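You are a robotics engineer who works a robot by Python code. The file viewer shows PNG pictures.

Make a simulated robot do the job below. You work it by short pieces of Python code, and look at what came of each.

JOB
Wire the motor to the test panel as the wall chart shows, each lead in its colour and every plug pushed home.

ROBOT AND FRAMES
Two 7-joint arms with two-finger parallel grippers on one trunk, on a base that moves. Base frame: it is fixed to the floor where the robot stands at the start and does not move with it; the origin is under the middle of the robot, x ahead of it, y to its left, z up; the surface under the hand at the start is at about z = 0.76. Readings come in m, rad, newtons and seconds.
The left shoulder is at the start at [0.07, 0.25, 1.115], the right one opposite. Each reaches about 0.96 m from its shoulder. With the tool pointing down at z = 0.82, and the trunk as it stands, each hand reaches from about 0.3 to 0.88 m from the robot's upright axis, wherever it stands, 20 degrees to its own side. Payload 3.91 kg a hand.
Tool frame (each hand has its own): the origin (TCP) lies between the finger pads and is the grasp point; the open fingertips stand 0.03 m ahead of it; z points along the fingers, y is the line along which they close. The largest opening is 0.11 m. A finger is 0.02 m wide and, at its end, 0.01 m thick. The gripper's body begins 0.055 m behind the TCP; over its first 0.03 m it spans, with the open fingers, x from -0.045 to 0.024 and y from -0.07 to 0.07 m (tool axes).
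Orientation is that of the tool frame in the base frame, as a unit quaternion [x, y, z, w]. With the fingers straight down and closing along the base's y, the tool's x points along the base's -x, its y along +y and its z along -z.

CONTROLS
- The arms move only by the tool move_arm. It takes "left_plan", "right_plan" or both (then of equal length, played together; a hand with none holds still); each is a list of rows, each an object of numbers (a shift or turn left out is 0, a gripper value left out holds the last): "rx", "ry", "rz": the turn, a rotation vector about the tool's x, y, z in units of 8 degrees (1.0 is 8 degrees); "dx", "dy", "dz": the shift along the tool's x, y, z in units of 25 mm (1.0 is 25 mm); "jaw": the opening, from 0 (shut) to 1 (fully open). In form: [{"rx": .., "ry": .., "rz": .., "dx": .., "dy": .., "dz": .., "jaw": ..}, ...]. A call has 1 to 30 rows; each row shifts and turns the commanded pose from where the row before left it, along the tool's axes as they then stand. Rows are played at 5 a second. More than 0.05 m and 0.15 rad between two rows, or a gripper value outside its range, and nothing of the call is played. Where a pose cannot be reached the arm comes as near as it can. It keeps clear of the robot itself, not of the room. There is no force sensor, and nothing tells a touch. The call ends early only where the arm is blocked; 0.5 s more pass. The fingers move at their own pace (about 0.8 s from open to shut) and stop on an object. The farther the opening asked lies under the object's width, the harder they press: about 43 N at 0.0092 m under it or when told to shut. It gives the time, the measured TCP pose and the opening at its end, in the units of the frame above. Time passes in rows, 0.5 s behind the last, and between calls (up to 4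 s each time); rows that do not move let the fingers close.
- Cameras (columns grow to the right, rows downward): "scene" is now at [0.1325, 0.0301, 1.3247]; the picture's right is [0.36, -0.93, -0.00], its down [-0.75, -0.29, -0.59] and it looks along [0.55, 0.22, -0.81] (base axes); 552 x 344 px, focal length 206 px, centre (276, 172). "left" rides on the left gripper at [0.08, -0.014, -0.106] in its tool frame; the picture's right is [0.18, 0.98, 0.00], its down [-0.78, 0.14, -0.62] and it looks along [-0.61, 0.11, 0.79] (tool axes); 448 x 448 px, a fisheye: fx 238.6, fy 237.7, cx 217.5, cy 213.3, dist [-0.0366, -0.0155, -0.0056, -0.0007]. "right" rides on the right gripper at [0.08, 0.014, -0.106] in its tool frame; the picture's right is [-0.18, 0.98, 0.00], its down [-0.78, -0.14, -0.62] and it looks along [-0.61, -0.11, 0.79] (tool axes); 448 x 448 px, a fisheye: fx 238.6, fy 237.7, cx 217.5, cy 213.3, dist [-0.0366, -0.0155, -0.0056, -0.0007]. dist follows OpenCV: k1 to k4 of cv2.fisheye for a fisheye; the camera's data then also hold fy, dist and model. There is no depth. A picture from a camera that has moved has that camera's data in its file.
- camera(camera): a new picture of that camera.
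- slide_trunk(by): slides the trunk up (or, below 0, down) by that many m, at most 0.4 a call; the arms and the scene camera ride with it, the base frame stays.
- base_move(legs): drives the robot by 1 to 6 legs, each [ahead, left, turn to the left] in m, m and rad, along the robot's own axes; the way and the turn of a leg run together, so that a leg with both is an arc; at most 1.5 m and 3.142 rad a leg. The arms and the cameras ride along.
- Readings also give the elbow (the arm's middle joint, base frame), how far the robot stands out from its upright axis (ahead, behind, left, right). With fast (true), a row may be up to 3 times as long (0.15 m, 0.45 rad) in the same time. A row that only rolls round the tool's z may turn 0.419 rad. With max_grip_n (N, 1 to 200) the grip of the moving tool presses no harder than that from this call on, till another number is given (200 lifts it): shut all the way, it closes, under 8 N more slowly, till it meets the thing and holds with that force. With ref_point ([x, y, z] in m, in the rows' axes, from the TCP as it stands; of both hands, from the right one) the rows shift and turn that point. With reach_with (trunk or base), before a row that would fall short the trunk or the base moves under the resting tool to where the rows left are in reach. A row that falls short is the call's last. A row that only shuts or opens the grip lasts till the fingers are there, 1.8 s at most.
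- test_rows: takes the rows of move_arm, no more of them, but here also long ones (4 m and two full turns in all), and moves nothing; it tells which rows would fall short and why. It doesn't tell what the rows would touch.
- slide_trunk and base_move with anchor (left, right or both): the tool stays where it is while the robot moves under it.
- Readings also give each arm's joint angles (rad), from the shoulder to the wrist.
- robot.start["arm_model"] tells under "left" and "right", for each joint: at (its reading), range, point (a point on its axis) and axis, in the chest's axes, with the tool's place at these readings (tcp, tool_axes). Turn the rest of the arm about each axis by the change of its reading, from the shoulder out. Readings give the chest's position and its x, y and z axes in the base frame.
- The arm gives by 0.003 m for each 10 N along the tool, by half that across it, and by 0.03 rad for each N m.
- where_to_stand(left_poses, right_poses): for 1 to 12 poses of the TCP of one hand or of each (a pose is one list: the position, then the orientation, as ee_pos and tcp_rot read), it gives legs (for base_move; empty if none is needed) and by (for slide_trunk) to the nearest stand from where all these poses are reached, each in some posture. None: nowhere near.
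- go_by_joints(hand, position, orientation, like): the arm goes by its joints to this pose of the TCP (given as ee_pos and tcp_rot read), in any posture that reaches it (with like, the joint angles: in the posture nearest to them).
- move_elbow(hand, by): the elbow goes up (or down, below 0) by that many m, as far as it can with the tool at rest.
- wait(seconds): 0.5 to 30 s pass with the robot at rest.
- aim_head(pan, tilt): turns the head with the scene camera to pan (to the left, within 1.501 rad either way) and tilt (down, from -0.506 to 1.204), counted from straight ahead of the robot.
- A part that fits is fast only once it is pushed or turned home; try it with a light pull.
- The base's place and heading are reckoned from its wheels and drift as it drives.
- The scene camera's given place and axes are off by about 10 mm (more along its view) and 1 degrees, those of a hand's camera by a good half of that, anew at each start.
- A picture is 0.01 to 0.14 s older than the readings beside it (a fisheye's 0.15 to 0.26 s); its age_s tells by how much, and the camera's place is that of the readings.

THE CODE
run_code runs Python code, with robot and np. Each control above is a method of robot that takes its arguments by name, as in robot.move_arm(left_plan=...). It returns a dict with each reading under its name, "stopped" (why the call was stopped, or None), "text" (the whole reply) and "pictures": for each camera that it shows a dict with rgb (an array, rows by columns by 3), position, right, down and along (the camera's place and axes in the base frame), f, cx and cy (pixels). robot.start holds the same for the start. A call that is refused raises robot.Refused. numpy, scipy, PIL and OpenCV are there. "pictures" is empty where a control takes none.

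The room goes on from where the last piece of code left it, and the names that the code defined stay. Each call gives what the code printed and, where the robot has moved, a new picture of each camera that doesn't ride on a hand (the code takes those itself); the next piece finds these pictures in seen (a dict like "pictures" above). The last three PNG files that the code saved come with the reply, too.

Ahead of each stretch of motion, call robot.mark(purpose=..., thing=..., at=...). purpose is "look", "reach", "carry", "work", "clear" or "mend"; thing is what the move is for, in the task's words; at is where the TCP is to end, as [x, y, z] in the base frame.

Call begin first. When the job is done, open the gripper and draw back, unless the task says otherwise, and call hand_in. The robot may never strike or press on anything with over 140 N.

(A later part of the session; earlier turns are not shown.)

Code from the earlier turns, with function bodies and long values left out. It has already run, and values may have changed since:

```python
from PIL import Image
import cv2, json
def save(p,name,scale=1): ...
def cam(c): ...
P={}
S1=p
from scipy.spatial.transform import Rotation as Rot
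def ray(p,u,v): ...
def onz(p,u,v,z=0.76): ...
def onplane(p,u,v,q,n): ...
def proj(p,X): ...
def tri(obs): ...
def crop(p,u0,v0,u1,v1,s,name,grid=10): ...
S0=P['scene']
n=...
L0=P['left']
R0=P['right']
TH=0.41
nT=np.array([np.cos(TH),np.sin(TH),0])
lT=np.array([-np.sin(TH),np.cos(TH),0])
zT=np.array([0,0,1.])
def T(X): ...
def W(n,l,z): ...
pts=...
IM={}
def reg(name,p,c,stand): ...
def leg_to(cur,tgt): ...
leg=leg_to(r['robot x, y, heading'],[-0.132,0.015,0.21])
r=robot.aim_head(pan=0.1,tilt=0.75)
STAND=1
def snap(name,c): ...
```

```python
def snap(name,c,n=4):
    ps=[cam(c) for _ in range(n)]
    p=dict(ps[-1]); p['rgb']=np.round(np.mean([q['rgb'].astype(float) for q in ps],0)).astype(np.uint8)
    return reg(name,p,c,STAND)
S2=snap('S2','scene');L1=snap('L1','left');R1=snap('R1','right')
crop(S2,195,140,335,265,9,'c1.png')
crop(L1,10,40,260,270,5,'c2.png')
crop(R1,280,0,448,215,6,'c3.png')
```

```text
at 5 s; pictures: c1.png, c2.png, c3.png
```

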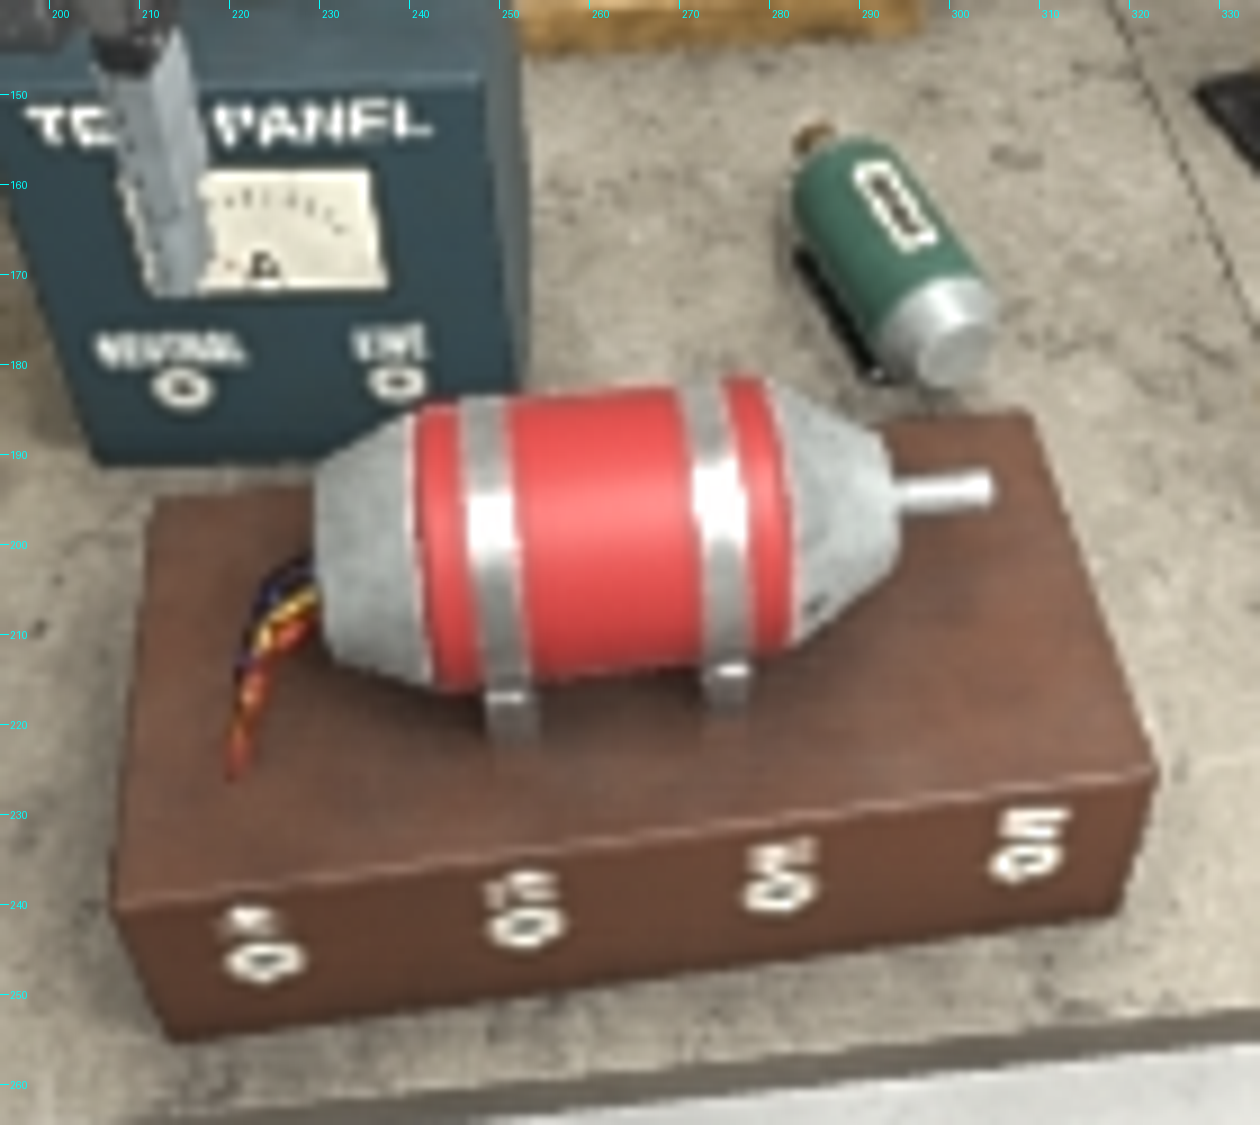

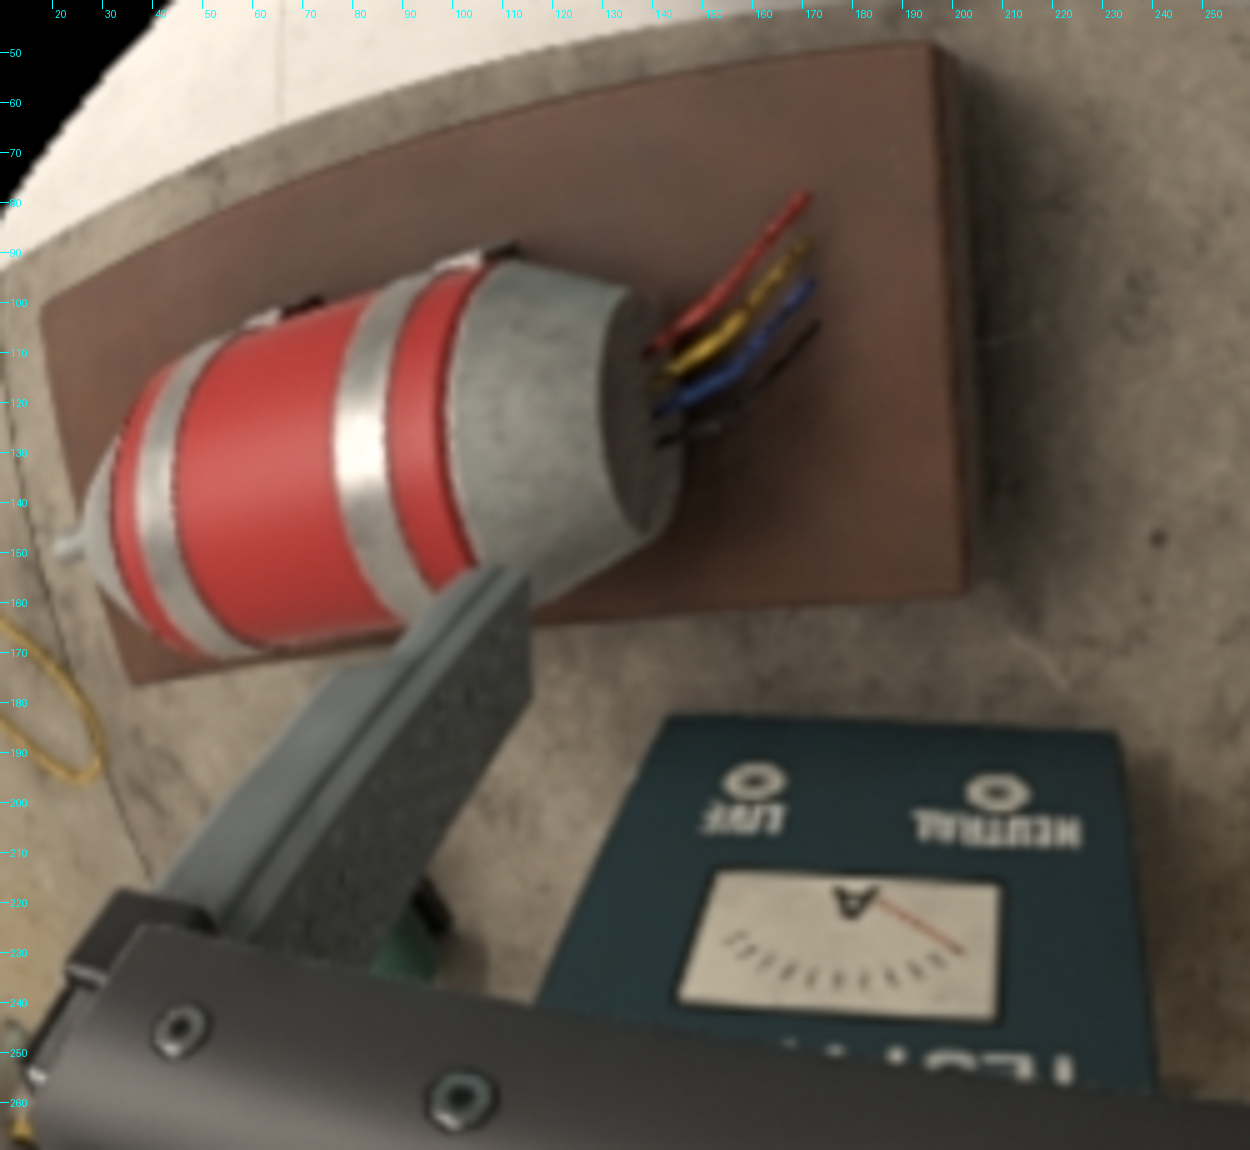

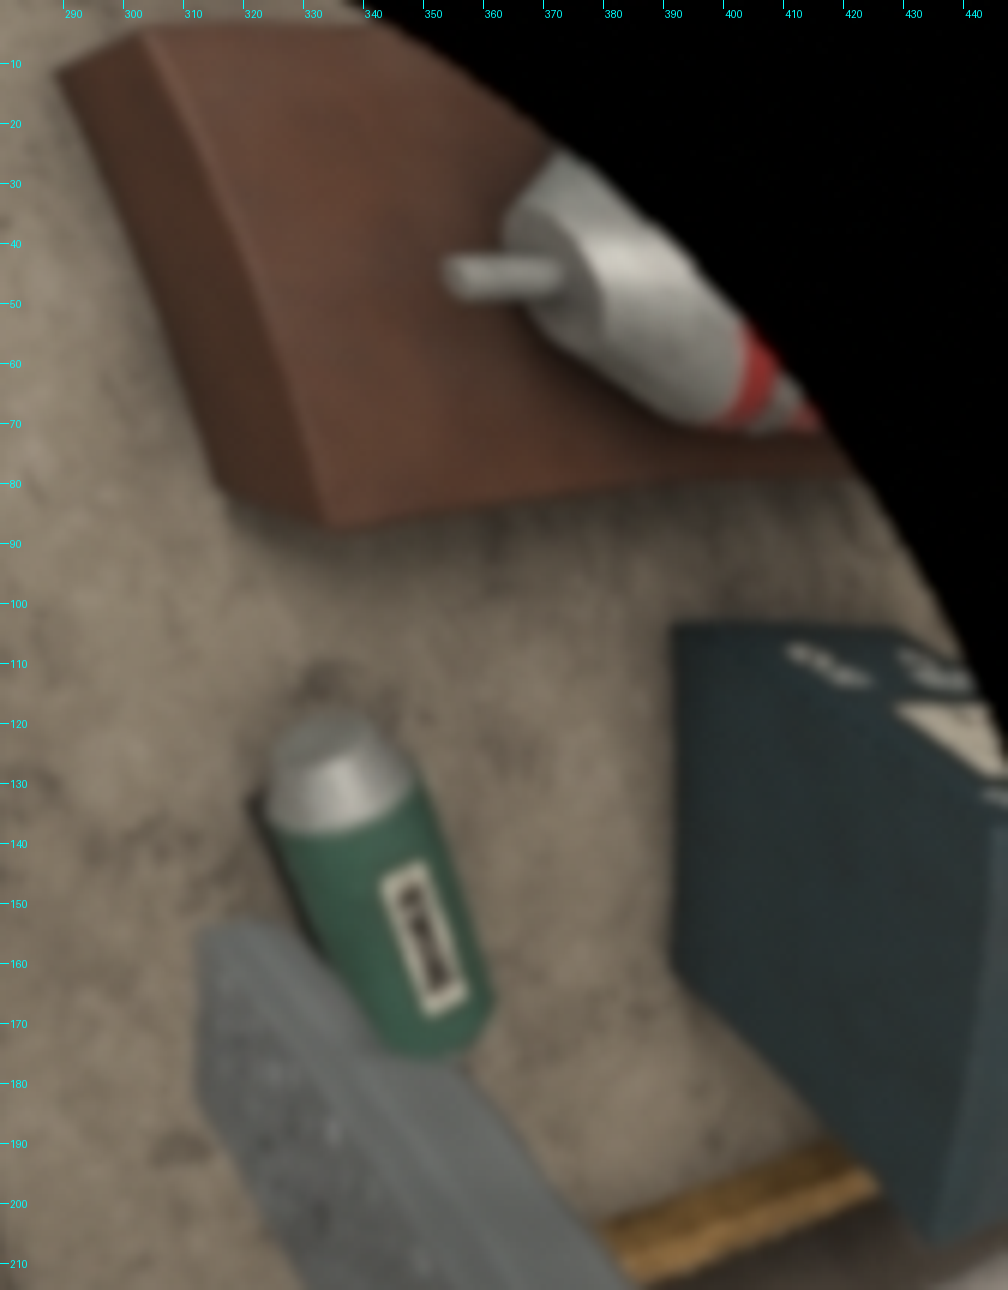

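```python
from scipy.optimize import least_squares
CAL={'scene':np.zeros(6),'left':np.zeros(6),'right':np.zeros(6)}
ST={0:np.zeros(3),1:np.zeros(3)}      # odometry->world correction (dx,dy,dth) about the robot's place
STC={0:np.zeros(2),1:np.array([-0.126,0.018])}
PC={}   # small per-picture corrections
ZT=0.76
def Rz(a): return np.array([[np.cos(a),-np.sin(a),0],[np.sin(a),np.cos(a),0],[0,0,1.]])
def st_tf(k,STx=None):
    s=(STx or ST)[k]; c=np.array([*STC[k],0]); R=Rz(s[2]); return R,c-R@c+np.array([s[0],s[1],0])
def ortho3(M):
    U,_,Vt=np.linalg.svd(M); return U@Vt
def campose(p,CALx=None,STx=None,PCx=None):
    if 'R0' not in p: p['R0']=ortho3(np.array([p['right'],p['down'],p['along']]).T)
    c=(CALx or CAL)[p['cam']]
    pc=(PCx if PCx is not None else PC).get(p['name'])
    if pc is not None: c=c+pc
    o=np.array(p['position'])+p['R0']@c[:3]; R=p['R0']@cv2.Rodrigues(np.array(c[3:],float))[0]
    Rs,ts=st_tf(p['stand'],STx)
    return Rs@o+ts,Rs@R
def fix(p):
    o,R=campose(p); q=dict(p); q['position']=o;q['right']=R[:,0];q['down']=R[:,1];q['along']=R[:,2]; return q
def projc(p,Xc):
    x,y,z=Xc[...,0],Xc[...,1],Xc[...,2]
    if p.get('model')=='fisheye':
        r=np.maximum(np.hypot(x,y),1e-9); t=np.arctan2(r,z); k=p['dist']
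        td=t*(1+k[0]*t**2+k[1]*t**4+k[2]*t**6+k[3]*t**8)
        td=np.where(t>1.3,10,td)
        return np.stack([p['cx']+p['f']*td*x/r,p['cy']+p['fy']*td*y/r],-1)
    z=np.maximum(z,1e-6)
    return np.stack([p['cx']+p['f']*x/z,p['cy']+p['f']*y/z],-1)
def projw(p,X,pose=None):
    o,R=pose or campose(p); return projc(p,(np.asarray(X,float)-o)@R)
def rayc(p,uv):
    q=dict(p,position=np.zeros(3),right=np.array([1.,0,0]),down=np.array([0,1.,0]),along=np.array([0,0,1.]))
    return ray(q,uv[0],uv[1])[1]
RES=0.0015; N0,N1,LL0,LL1=0.28,0.95,-0.95,0.75
gn,gl=np.meshgrid(np.arange(N1,N0,-RES),np.arange(LL1,LL0,-RES),indexing='ij')
def tablemask(p):
    if 'mask' in p: return p['mask']
    im=cv2.GaussianBlur(p['rgb'],(0,0),0.8).astype(float); r_,g_,b_=im[...,0],im[...,1],im[...,2]
    s=r_+g_+b_+1
    m=(r_/g_>1.005)&(r_/g_<1.27)&(g_/b_>1.015)&(g_/b_<1.42)&(s>150)&(s<690)
    m=cv2.morphologyEx(m.astype(np.uint8),cv2.MORPH_CLOSE,np.ones((3,3),np.uint8))
    m=cv2.erode(m,np.ones((3,3),np.uint8)); p['mask']=m; return m
def ortho(p,z=None):
    X=gn[...,None]*nT+gl[...,None]*lT+(z or ZT)*zT
    uv=projw(p,X).astype(np.float32)
    im=cv2.remap(p['rgb'],uv[...,0],uv[...,1],cv2.INTER_CUBIC)
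    m=cv2.remap(tablemask(p),uv[...,0],uv[...,1],cv2.INTER_NEAREST)
    return im,m,uv
def prep(im,m,s=1.6):
    g=np.log(im.astype(np.float32).mean(2)+5); mf=m.astype(np.float32)
    lo=cv2.GaussianBlur(g*mf,(0,0),9)/(cv2.GaussianBlur(mf,(0,0),9)+1e-3)
    hi=cv2.GaussianBlur(g*mf,(0,0),s)/(cv2.GaussianBlur(mf,(0,0),s)+1e-3)
    return ((hi-lo)*mf).astype(np.float32)
OR={}
def getor(n,redo=False):
    if redo or n not in OR:
        im,m,uv=ortho(IM[n]); OR[n]=(im,m,uv,prep(im,m))
    return OR[n]
def match(a,b,S=16,H=20,step=26,thr=0.72):
    A,B=getor(a),getor(b); out=[]
    for i in range(H+S,gn.shape[0]-H-S,step):
        for j in range(H+S,gn.shape[1]-H-S,step):
            if A[1][i-H:i+H+1,j-H:j+H+1].mean()<0.93 or B[1][i-H:i+H+1,j-H:j+H+1].mean()<0.93: continue
            c=cv2.matchTemplate(B[3][i-H-S:i+H+S+1,j-H-S:j+H+S+1],A[3][i-H:i+H+1,j-H:j+H+1],cv2.TM_CCOEFF_NORMED)
            y,x=np.unravel_index(c.argmax(),c.shape)
            if c[y,x]<thr or min(y,x)<1 or max(y,x)>2*S-1: continue
            g=np.array([c[y+1,x]-c[y-1,x],c[y,x+1]-c[y,x-1]])/2
            hxy=(c[y+1,x+1]+c[y-1,x-1]-c[y+1,x-1]-c[y-1,x+1])/4
            Hh=np.array([[c[y+1,x]+c[y-1,x]-2*c[y,x],hxy],[hxy,c[y,x+1]+c[y,x-1]-2*c[y,x]]])
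            if np.linalg.eigvalsh(Hh).max()>-0.02: continue
            d=np.array([y-S,x-S])-np.linalg.solve(Hh,g)
            Xb=W(gn[i,j]-d[0]*RES,gl[i,j]-d[1]*RES,ZT)
            out.append((rayc(IM[a],A[2][i,j]),rayc(IM[b],projw(IM[b],Xb))))
    return np.array(out)
MT={}
import itertools,time
t0=time.time()
for a,b in itertools.combinations(list(IM),2):
    m=match(a,b)
    if len(m)>=3: MT[(a,b)]=m
    print(a,b,len(m),end='; ')
print(time.time()-t0)
Image.fromarray(np.vstack([getor(n)[0]*(0.5+0.5*getor(n)[1][...,None]) for n in ['S2','R1','L1']]).astype(np.uint8)).save('c1.png')
```

```text
S0 S1 83; code8:43: RuntimeWarning: divide by zero encountered in divide
  m=(r_/g_>1.005)&(r_/g_<1.27)&(g_/b_>1.015)&(g_/b_<1.42)&(s>150)&(s<690)
code8:43: RuntimeWarning: invalid value encountered in divide
  m=(r_/g_>1.005)&(r_/g_<1.27)&(g_/b_>1.015)&(g_/b_<1.42)&(s>150)&(s<690)
S0 L0 36; S0 R0 63; S0 S2 165; S0 L1 19; S0 R1 59; S1 L0 22; S1 R0 40; S1 S2 85; S1 L1 5; S1 R1 41; L0 R0 0; L0 S2 44; L0 L1 35; L0 R1 21; R0 S2 55; R0 L1 0; R0 R1 62; S2 L1 56; S2 R1 52; L1 R1 0; 3.226854085922241
at 5 s; pictures: c1.png
```

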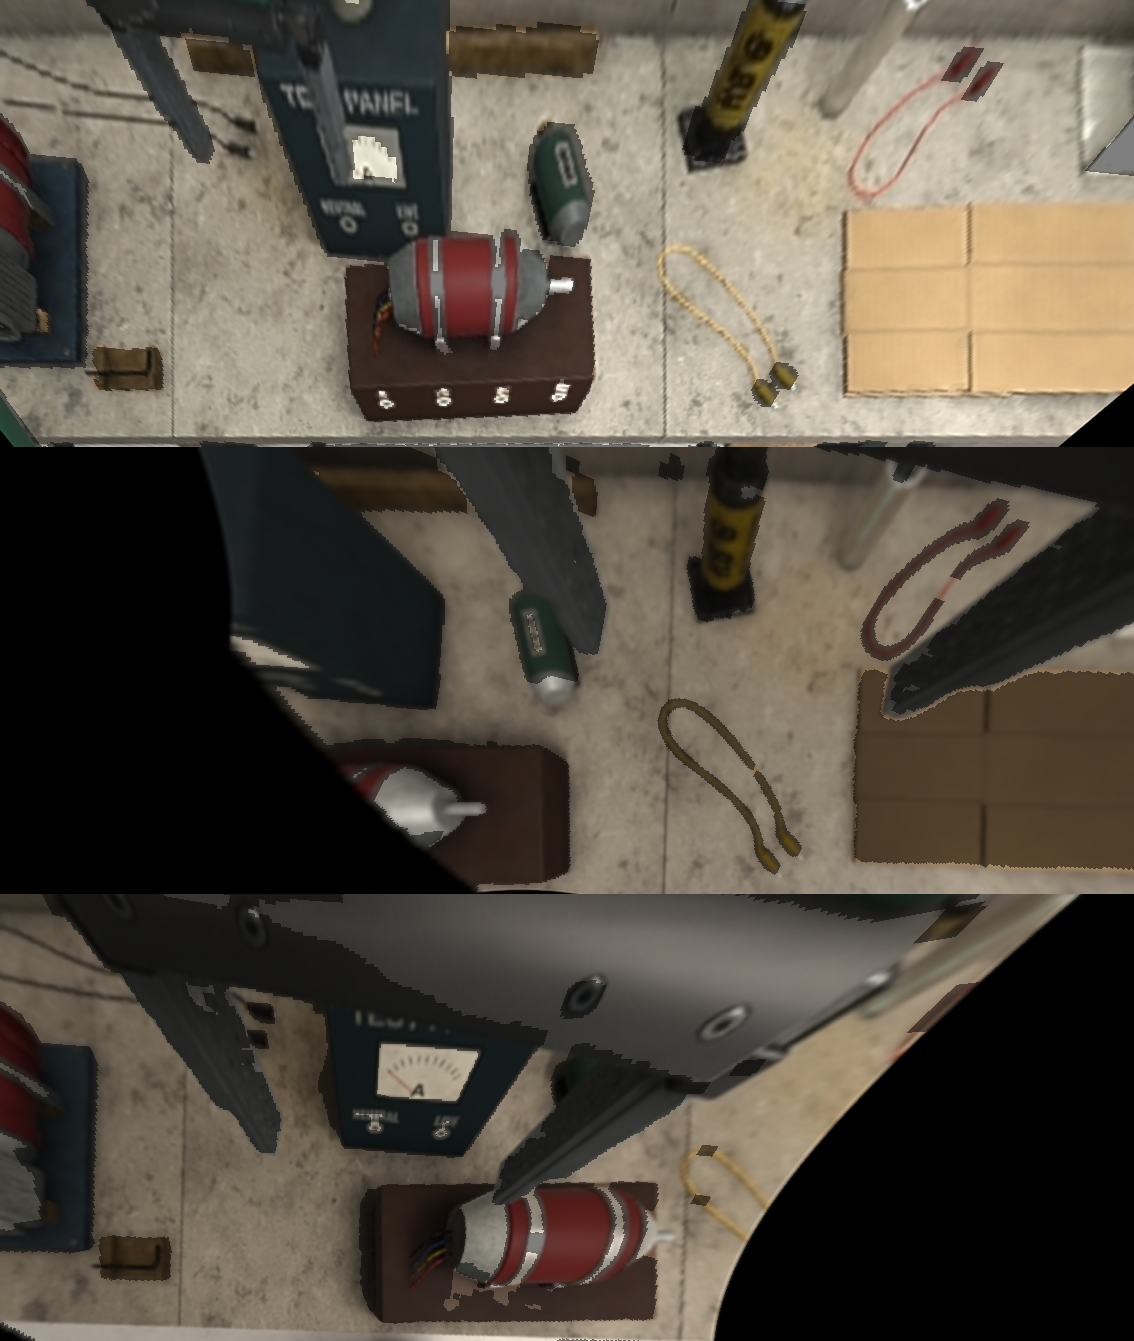

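```python
import warnings; warnings.filterwarnings('ignore')
# box/panel: n,l of front centre, yaw (rel. TH), width, depth, height, socket spacing, socket height, socket offset
GEO={'box':np.array([0.325,0.045,0.0,0.31,0.145,0.09,0.08,0.05,0.0]),'pan':np.array([0.56,0.16,-0.08,0.18,0.18,0.21,0.09,0.055,0.0])}
def gframe(k,G=None,zt=None):
    g=(G or GEO)[k]; a=TH+g[2]
    return W(g[0],g[1],zt or ZT),np.array([np.cos(a),np.sin(a),0]),np.array([-np.sin(a),np.cos(a),0]),g
SOCK={'F1':('box',1.5),'F2':('box',.5),'B1':('box',-.5),'B2':('box',-1.5),'NEUT':('pan',.5),'LIVE':('pan',-.5)}
def gpt(name,G=None,zt=None):
    if name in SOCK:
        o,n,l,g=gframe(SOCK[name][0],G,zt); return o+l*(g[6]*SOCK[name][1]+g[8])+zT*g[7]
    k,c=name.split('.'); o,n,l,g=gframe(k,G,zt)
    return o+zT*g[5]*(c[0]=='T')+n*g[4]*(c[1]=='B')+l*g[3]*(0.5 if c[2]=='L' else -0.5)
OBS=[]
def add(im,sig=0.6,**kw):
    for k,v in kw.items(): OBS.append((im,k.replace('_','.'),np.array(v,float),sig))
add('S0',box_TBR=(299.8,172.3),box_TBL=(189.3,179),box_TFR=(308.8,222.5),box_BFR=(305.3,234.8),pan_BFR=(239.3,170.7),pan_BFL=(188,170),pan_TFR=(230,127.8))
add('S0',0.3,F2=(230.8,234.6),B1=(262,232.4),B2=(292.8,230),LIVE=(223.3,162.5),NEUT=(197,162.2))
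add('S1',pan_TFR=(230.8,273.5),pan_TFL=(161.5,273.2),pan_BFR=(235.7,327),pan_BFL=(174.5,326),pan_TBR=(240,235.5),pan_TBL=(187,236))
add('S1',0.3,LIVE=(217.8,315.8),NEUT=(187.3,315.3))
add('S2',box_TBR=(308.8,185),box_TBL=(211.3,194.7),box_TFR=(323.3,224.8),box_TFL=(206.8,240.3),box_BFL=(213.3,255.3),box_BFR=(319,241),pan_BFL=(205.2,191.2),pan_TFR=(248.3,147.7))
add('S2',0.3,F1=(223.8,246.1),F2=(252.9,242.4),B1=(281.1,238.7),B2=(308.5,235.1),LIVE=(238.5,181.9),NEUT=(214.7,182.6))
add('L0',0.8,box_TBR=(97.3,104.2),box_TBL=(324,51.5),box_TFR=(72.5,23),pan_BFR=(238.3,105.8),pan_BFL=(334,102),pan_TFR=(257,148.5),pan_TFL=(404.3,143.5),LIVE=(271.2,108.3),NEUT=(324,106.8))
add('L1',0.8,box_TFL=(196,48),box_TBL=(202,158.2),box_TBR=(36,176.7),box_TFR=(17.3,101),pan_BFR=(143,182.7),pan_BFL=(232.8,186))
add('L1',0.3,LIVE=(160.4,195.6),NEUT=(209,197.7))
add('R1',1.0,box_TFR=(303.5,4.5),box_BFR=(288.5,11),box_TBR=(334.5,88),pan_BFR=(391,103.3),pan_BBR=(391,161),pan_TBR=(435,208))
EXTRA=[]
def BA(verbose=True):
    global ZT
    cams=list(CAL); sts=[k for k in ST if k!=0]; ims=sorted({o[0] for o in OBS}|{a for k in MT for a in k})
    x0=np.concatenate([CAL[c] for c in cams]+[ST[k] for k in sts]+[GEO['box'],GEO['pan'],[ZT]]+[PC.get(n,np.zeros(6)) for n in ims])
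    def unpack(x):
        i=0;C={};S={0:np.zeros(3)}
        for c in cams: C[c]=x[i:i+6];i+=6
        for k in sts: S[k]=x[i:i+3];i+=3
        G={'box':x[i:i+9],'pan':x[i+9:i+18]};i+=18; zt=x[i];i+=1
        Q={}
        for n in ims: Q[n]=x[i:i+6];i+=6
        return C,S,G,zt,Q
    def res(x,parts=False):
        C,S,G,zt,Q=unpack(x); po={n:campose(IM[n],C,S,Q) for n in ims}
        r1=[(projw(IM[im],gpt(k,G,zt),po[im])-uv)/sg for im,k,uv,sg in OBS]
        r2=[]
        for (a,b),m in MT.items():
            da=m[:,0]@po[a][1].T; db=m[:,1]@po[b][1].T
            ta=(zt-po[a][0][2])/da[:,2]; tb=(zt-po[b][0][2])/db[:,2]
            e=(po[a][0]+da*ta[:,None]-po[b][0]-db*tb[:,None])[:,:2]
            sg=np.hypot(ta/np.abs(da[:,2])**.5,tb/np.abs(db[:,2])**.5)/230*0.35
            r2.append((e/sg[:,None]).ravel())
        pr=[C['scene']/[.008,.008,.012,.015,.015,.015]]+[C[c]/[.004,.004,.006,.008,.008,.008] for c in ['left','right']]
        pr+=[S[k]/[.01,.01,.02] for k in sts]+[[(zt-0.76)/0.01,G['box'][8]/0.001,G['pan'][8]/0.001]]
        pr+=[Q[n]/[.0004,.0004,.0004,.001,.001,.001] for n in ims]
        for fn in EXTRA: pr.append(fn(C,S,G,zt,Q))
        if parts: return r1,r2,pr
        d=np.concatenate(r1+r2); d=np.sign(d)*np.sqrt(4*np.log1p(d**2/4))
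        return np.concatenate([d]+[np.ravel(p) for p in pr])
    s=least_squares(res,x0,x_scale=0.01,max_nfev=25)
    C,S,G,zt,Q=unpack(s.x); CAL.update(C);ST.update(S);GEO.update(G);PC.update(Q);ZT=float(zt)
    sd=unpack(np.sqrt(np.diag(np.linalg.inv(s.jac.T@s.jac))))
    r1,r2,pr=res(s.x,True)
    if verbose:
        for c in cams: print(c,CAL[c],'sd',sd[0][c])
        print('ST',ST,'ZT',ZT,sd[3])
        for k in GEO: print(k,GEO[k],'sd',sd[2][k])
        print('obs rms',np.sqrt(np.mean(np.square(r1))),'match med',np.median(np.abs(np.concatenate(r2))))
        print([(o[0],o[1],np.round(e*o[3],1)) for o,e in zip(OBS,r1) if np.abs(e).max()>2.2])
BA()
OR.clear(); MT={}
for a,b in itertools.combinations(list(IM),2):
    m=match(a,b,S=6)
    if len(m)>=3: MT[(a,b)]=m
BA()
```

```text
scene [-0.0029 -0.0005 -0.0125 -0.0007  0.023   0.0139] sd [0.0022 0.0011 0.0015 0.0013 0.0018 0.0016]
left [ 0.003   0.0012 -0.0018  0.0091  0.0059 -0.005 ] sd [0.0025 0.0016 0.0028 0.0016 0.0016 0.002 ]
right [-0.0025 -0.005   0.0109  0.0012 -0.0011 -0.0096] sd [0.0022 0.0023 0.0031 0.002  0.0019 0.0021]
ST {0: array([0., 0., 0.]), 1: array([ 0.0012,  0.0018, -0.0019])} ZT 0.7726828059650263 0.00414906476966306
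box [0.3163 0.0354 0.0163 0.3093 0.1523 0.0863 0.0789 0.0448 0.0003] sd [0.002  0.0022 0.0029 0.0022 0.0013 0.0011 0.0006 0.0013 0.0005]
pan [ 0.5546  0.1548 -0.0776  0.1721  0.1528  0.1951  0.0842  0.0473  0.0008] sd [0.0034 0.0026 0.0045 0.0014 0.0018 0.0016 0.0008 0.0008 0.0005]
obs rms 0.6845534540723239 match med 0.14815255403010025
[]
scene [-0.0024 -0.0003 -0.0127 -0.0015  0.0229  0.0137] sd [0.0021 0.001  0.0014 0.0011 0.0018 0.0015]
left [ 0.0028  0.0006 -0.0016  0.0094  0.006  -0.0049] sd [0.0025 0.0015 0.0028 0.0013 0.0015 0.0019]
right [-0.0031 -0.0057  0.0116  0.0005 -0.0016 -0.0097] sd [0.0022 0.0023 0.0031 0.0015 0.0017 0.002 ]
ST {0: array([0., 0., 0.]), 1: array([ 0.0011,  0.0017, -0.0018])} ZT 0.7716498403641805 0.004130088808714392
box [0.3158 0.035  0.0165 0.3097 0.1524 0.0864 0.079  0.045  0.0003] sd [0.002  0.0022 0.0029 0.0022 0.0013 0.0011 0.0006 0.0013 0.0005]
pan [ 0.5542  0.1546 -0.0776  0.1722  0.1529  0.1954  0.0843  0.0474  0.0007] sd [0.0033 0.0026 0.0044 0.0014 0.0018 0.0016 0.0008 0.0008 0.0005]
obs rms 0.694587481626139 match med 0.1164493923161295
[]
at 5 s; pictures: none, as the robot has not moved
```

```python
from PIL import ImageDraw
def pose_of(r,h):
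    return np.array(r[h+'_ee_pos']),Rot.from_quat(r[h+'_tcp_rot']).as_matrix()
def o2w(X,k=None):
    R,t=st_tf(STAND if k is None else k); return np.asarray(X)@R.T+t
def w2o(X,k=None):
    R,t=st_tf(STAND if k is None else k); return (np.asarray(X)-t)@R
def boxlines(lo,hi):
    c=[np.array([x,y,z]) for x in (lo[0],hi[0]) for y in (lo[1],hi[1]) for z in (lo[2],hi[2])]
    return [np.linspace(c[i],c[j],8) for i in range(8) for j in range(i+1,8) if bin(i^j).count('1')==1]
def circ(c,a,b,r): 
    t=np.linspace(0,2*np.pi,40)[:,None]; return np.array(c)+r*(np.cos(t)*np.array(a)+np.sin(t)*np.array(b))
def overlay(p,box,s,lines,name=None,grid=10):
    im=crop(p,*box,s,'tmp_.jpg',grid); d=ImageDraw.Draw(im)
    for L,col in lines:
        L=np.atleast_2d(L); uv=(projw(p,L)-np.array(box[:2])+.5)*s
        if len(uv)==1:
            x,y=uv[0]; d.line([(x-5,y),(x+5,y)],fill=col); d.line([(x,y-5),(x,y+5)],fill=col)
        else: d.line([tuple(q) for q in uv],fill=col,width=1)
    if name: im.save(name)
    return im
def handlines(pos,R,sy,w=0.11):
    Ls=[(l,'red') for l in boxlines([-.045,-.07,-.085],[.024,.07,-.055])]
    Ls+=[(l,'yellow') for l in boxlines([-.01,w/2,-.055],[.01,w/2+.01,.03])+boxlines([-.01,-w/2-.01,-.055],[.01,-w/2,.03])]
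    Ls+=[(l,'magenta') for l in boxlines([.065,sy*.014-.018,-.135],[.1,sy*.014+.018,-.1])]
    Ls+=[(circ([0,0,z],[1,0,0],[0,1,0],.04),'blue') for z in (-.115,-.135,-.19)]
    return [(l@R.T+pos,c) for l,c in Ls]
Rs,ts=st_tf(1)
ims=[]
for h,sy,bx in [('left',-1,(115,35,230,180)),('right',1,(355,0,470,145))]:
    pos,R=pose_of(r,h)
    ims.append(overlay(S2,bx,7,handlines(o2w(pos),Rs@R,sy)))
Image.fromarray(np.hstack([np.array(i) for i in ims])).save('c1.png')
ims=[]
for h,sy,bx in [('left',-1,(195,145,290,275)),('right',1,(440,115,552,245))]:
    pos,R=pose_of(robot.start,h)
    ims.append(overlay(S1,bx,7,handlines(pos,R,sy)))
Image.fromarray(np.hstack([np.array(i) for i in ims])).save('c2.png')
for k,v in {'shaft':[('S0',291.2,185.8),('L0',87,51),('S2',304.5,193.7),('R1',355,45.3),('L1',22,149.5)],
  'y1 front':[('S0',413.3,217.4),('R0',197.5,32.8)],'y2 front':[('S0',406.8,226),('R0',204.3,15.3)],'y1 back':[('S0',404,211.6),('R0',213.5,36)],'y2 back':[('S0',397.7,219.7),('R0',220.3,18.8)],
  'y1 pin':[('S0',416.6,220.4),('R0',191,31.5)],
  'bulb':[('S1',202.3,233),('L0',361,253)]}.items():
    X,e=tri([(fix(IM[a]),u,v_) for a,u,v_ in v]); print(k,T(X),np.round(e,4))
o,n,l,g=gframe('box')
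mc=o+n*0.078+zT*(g[5]+0.042)
ML=[(circ(mc+l*a,n,zT,rr),'cyan') for a,rr in [(-.075,.018),(-.045,.04),(.05,.04),(.08,.028)]]
a=overlay(S2,(195,160,335,265),5,ML); b=overlay(L1,(10,60,185,190),4,ML)
im=Image.new('RGB',(1400,530)); im.paste(a,(0,0)); im.paste(b,(700,0)); im.save('c3.png')
```

```text
Traceback (most recent call last):
  File "code10", line 38, in <module>
    ims.append(overlay(S1,bx,7,handlines(pos,R,sy)))
               ~~~~~~~^^^^^^^^^^^^^^^^^^^^^^^^^^^^^
  File "code10", line 17, in overlay
    L=np.atleast_2d(L); uv=(projw(p,L)-np.array(box[:2])+.5)*s
                            ~~~~~^^^^^
  File "code8", line 33, in projw
    o,R=pose or campose(p); return projc(p,(np.asarray(X,float)-o)@R)
                ~~~~~~~^^^
  File "code8", line 15, in campose
    c=(CALx or CAL)[p['cam']]
                    ~^^^^^^^
KeyError: 'cam'
at 5 s; pictures: c1.png
```

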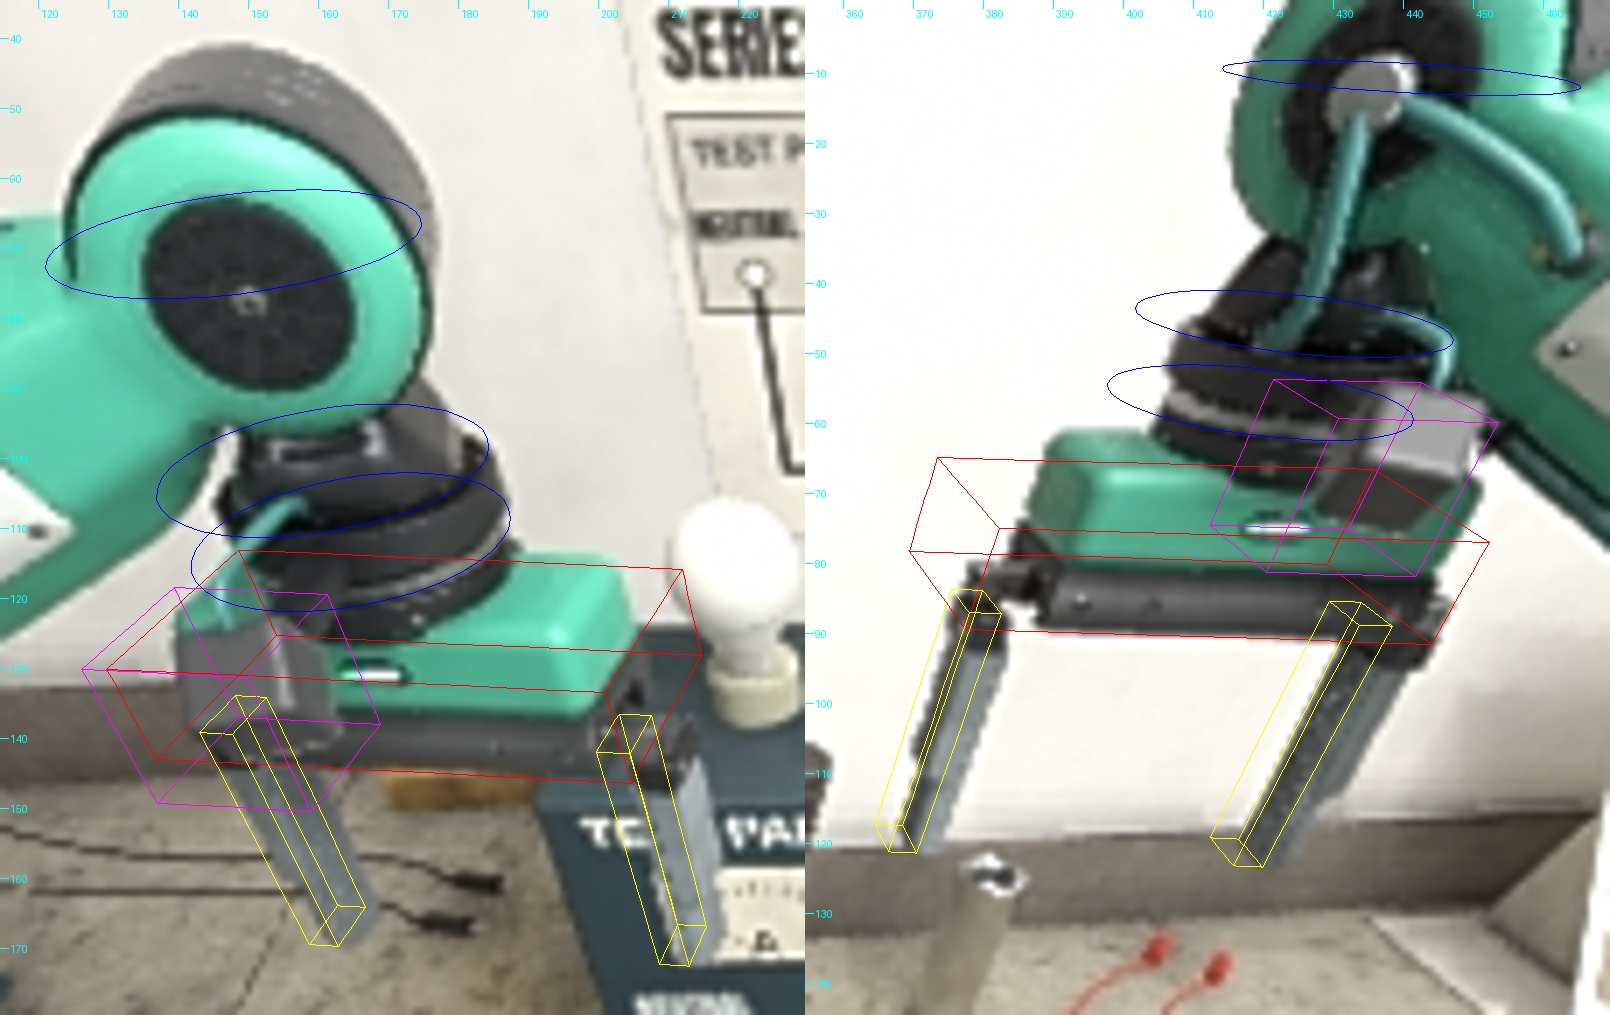

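```python
S0,S1,L0,R0=[IM[k] for k in ['S0','S1','L0','R0']]
ims=[]
for h,sy,bx in [('left',-1,(195,145,290,275)),('right',1,(440,115,552,245))]:
    pos,R=pose_of(robot.start,h)
    ims.append(overlay(S1,bx,7,handlines(pos,R,sy)))
Image.fromarray(np.hstack([np.array(i) for i in ims])).save('c2.png')
for k,v in {'shaft':[('S0',291.2,185.8),('L0',87,51),('S2',304.5,193.7),('R1',355,45.3),('L1',22,149.5)],
  'y1 front':[('S0',413.3,217.4),('R0',197.5,32.8)],'y2 front':[('S0',406.8,226),('R0',204.3,15.3)],'y1 back':[('S0',404,211.6),('R0',213.5,36)],'y2 back':[('S0',397.7,219.7),('R0',220.3,18.8)],
  'y1 pin':[('S0',416.6,220.4),('R0',191,31.5)],
  'bulb':[('S1',202.3,233),('L0',361,253)]}.items():
    X,e=tri([(fix(IM[a]),u,v_) for a,u,v_ in v]); print(k,T(X),np.round(e,4))
o,n,l,g=gframe('box')
mc=o+n*0.078+zT*(g[5]+0.042)
ML=[(circ(mc+l*a,n,zT,rr),'cyan') for a,rr in [(-.075,.018),(-.045,.04),(.05,.04),(.08,.028)]]
a=overlay(S2,(195,160,335,265),5,ML); b=overlay(L1,(10,60,185,190),4,ML)
im=Image.new('RGB',(1400,530)); im.paste(a,(0,0)); im.paste(b,(700,0)); im.save('c3.png')
ims=[]
for h,sy,p in [('left',-1,L1),('right',1,R1)]:
    pos,R=pose_of(r,h)
    ims.append(overlay(p,(0,130,448,400),3,handlines(o2w(pos),Rs@R,sy)[:36],grid=20))
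Image.fromarray(np.vstack([np.array(i) for i in ims])).save('c1.png')
```

```text
shaft [ 0.3984 -0.0818  0.9034] [0.0003 0.0005 0.0002 0.0006 0.0013]
y1 front [ 0.3472 -0.4401  0.7796] [0.0002 0.0002]
y2 front [ 0.3229 -0.4099  0.7797] [0.0004 0.0004]
y1 back [ 0.3678 -0.4218  0.778 ] [0.0005 0.0005]
y2 back [ 0.3438 -0.3921  0.7788] [0.0004 0.0004]
y1 pin [ 0.3381 -0.4473  0.7774] [0.0006 0.0006]
bulb [0.6348 0.1506 1.0316] [0.0006 0.0006]
at 5 s; pictures: c2.png, c3.png, c1.png
```

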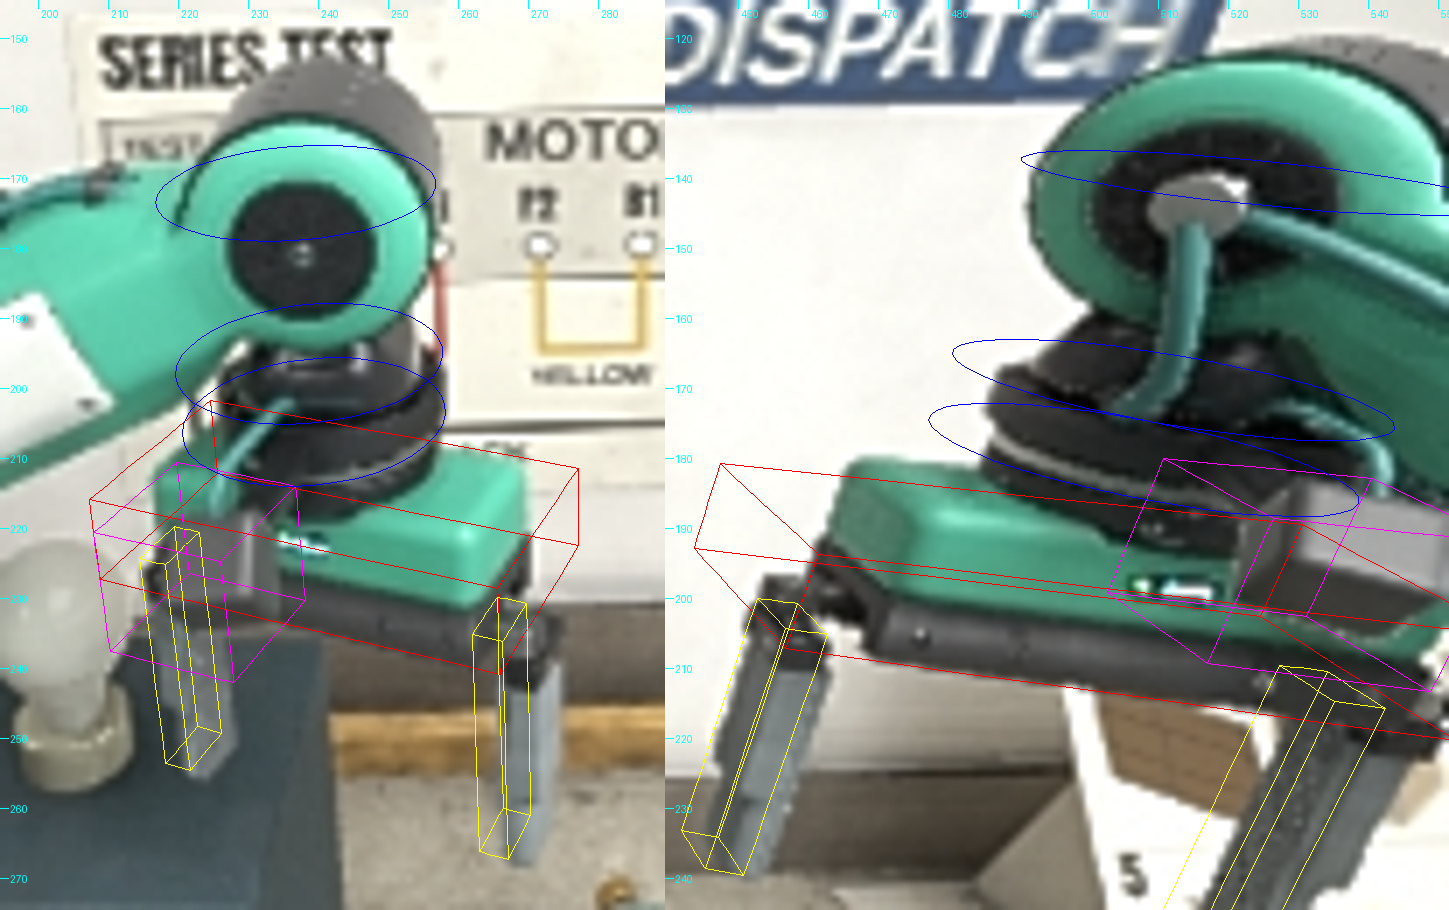

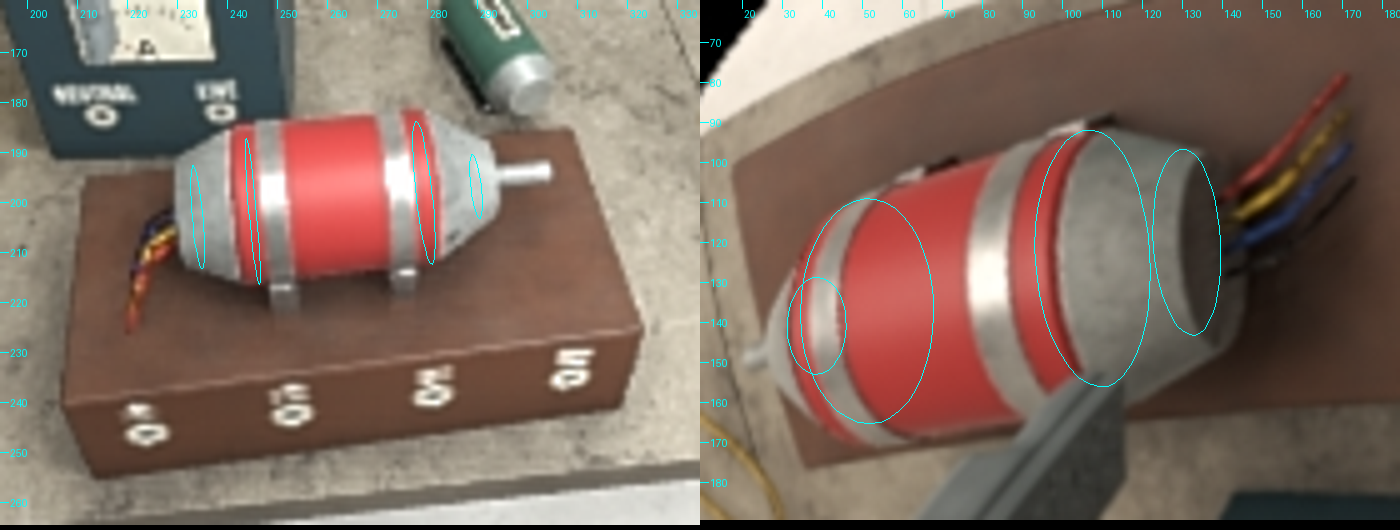

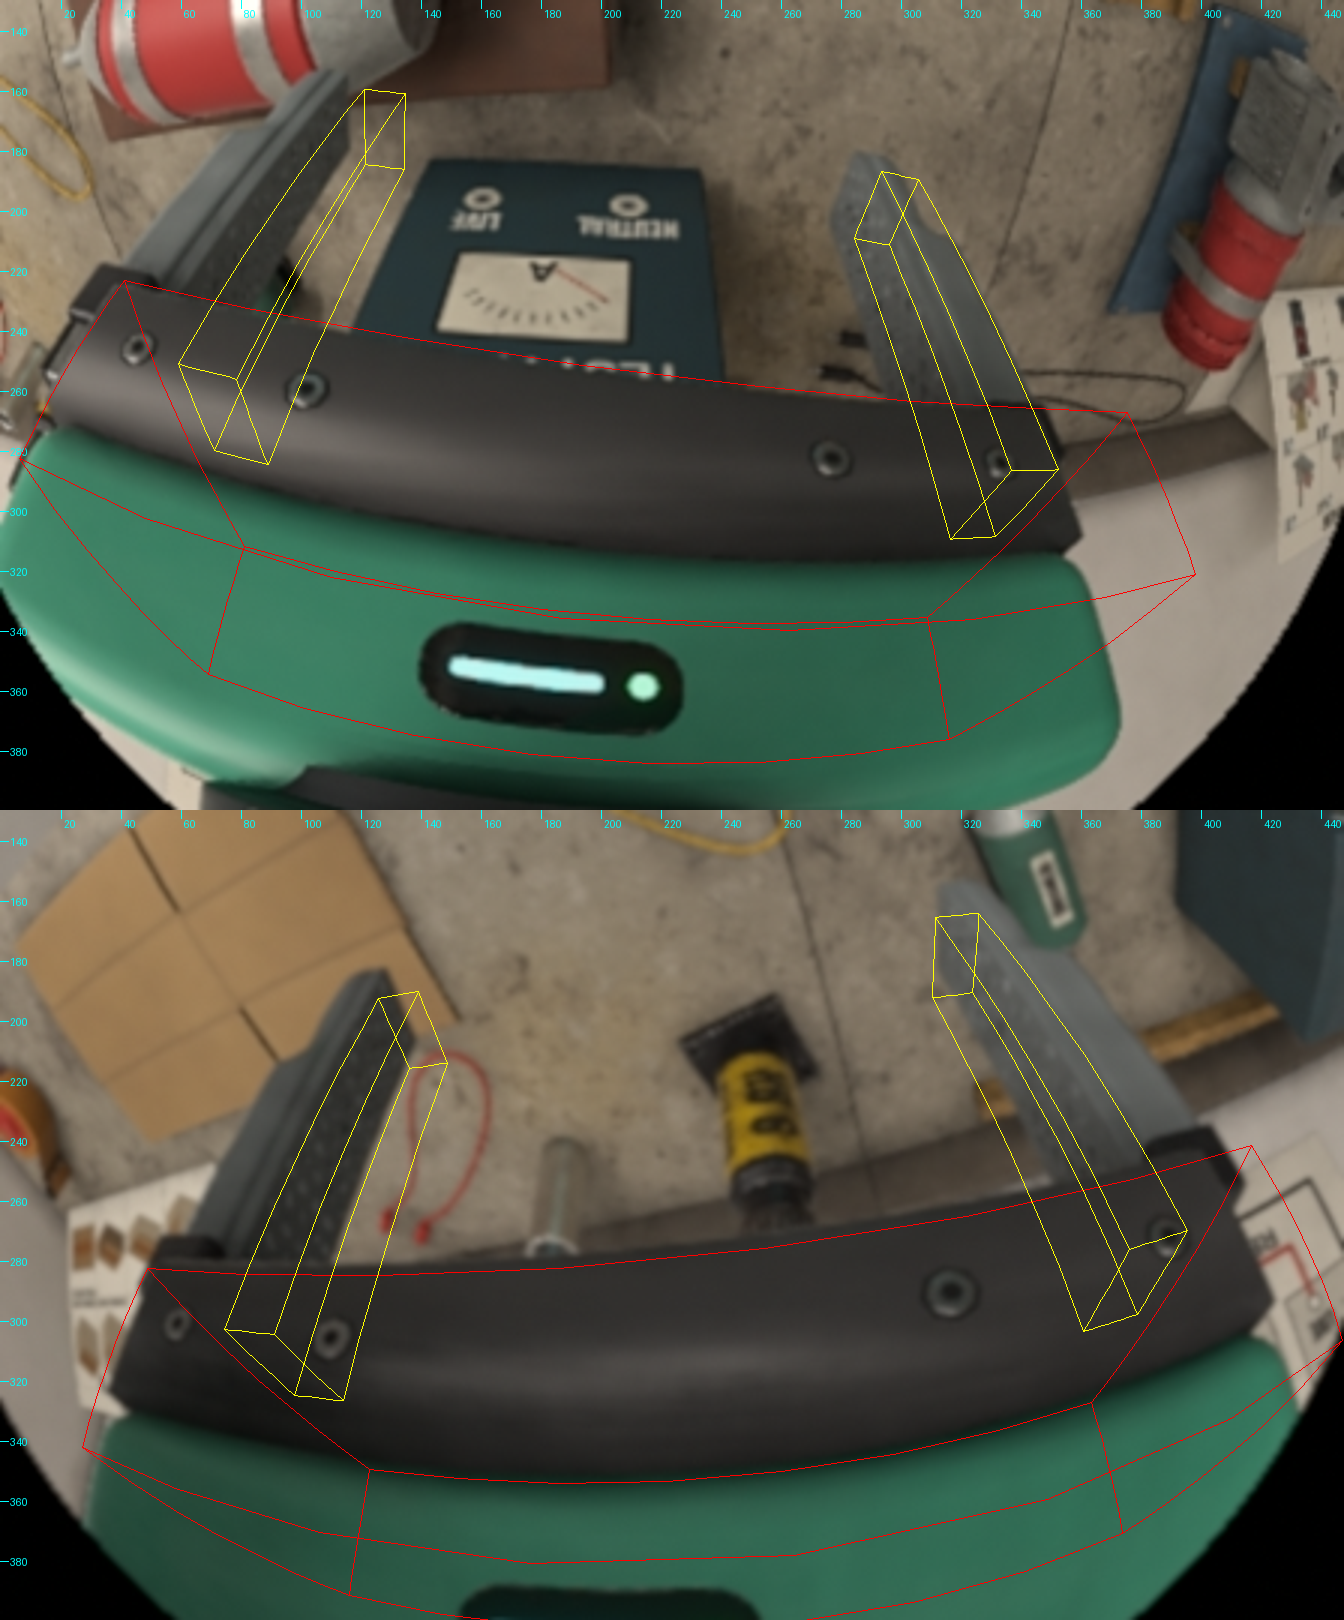

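```python
def bright(p,g=1.0,gam=1.0):
    q=dict(p); q['rgb']=np.clip(255*(p['rgb']/255.*g)**gam,0,255).astype(np.uint8); return q
def tile(ims,name,ncol=2):
    w=max(i.width for i in ims);h=max(i.height for i in ims); nr=(len(ims)+ncol-1)//ncol
    im=Image.new('RGB',(w*ncol,h*nr))
    for k,i in enumerate(ims): im.paste(i,((k%ncol)*w,(k//ncol)*h))
    im.save(name)
tile([crop(bright(L0,1.5),80,140,135,200,11,'t.jpg',5),crop(bright(L1,1.5),260,165,315,225,11,'t.jpg',5),crop(bright(R0,1.5),95,170,150,230,11,'t.jpg',5),crop(bright(R1,1.5),295,140,350,200,11,'t.jpg',5)],'c1.png')
tile([crop(S2,145,145,180,180,14,'t.jpg',5),crop(S2,195,145,230,180,14,'t.jpg',5),crop(S2,355,95,390,130,14,'t.jpg',5),crop(S2,405,95,440,130,14,'t.jpg',5),crop(S0,250,95,285,130,14,'t.jpg',5),crop(S0,445,65,480,100,14,'t.jpg',5)],'c2.png',3)
```

```text
at 5 s; pictures: c1.png, c2.png
```

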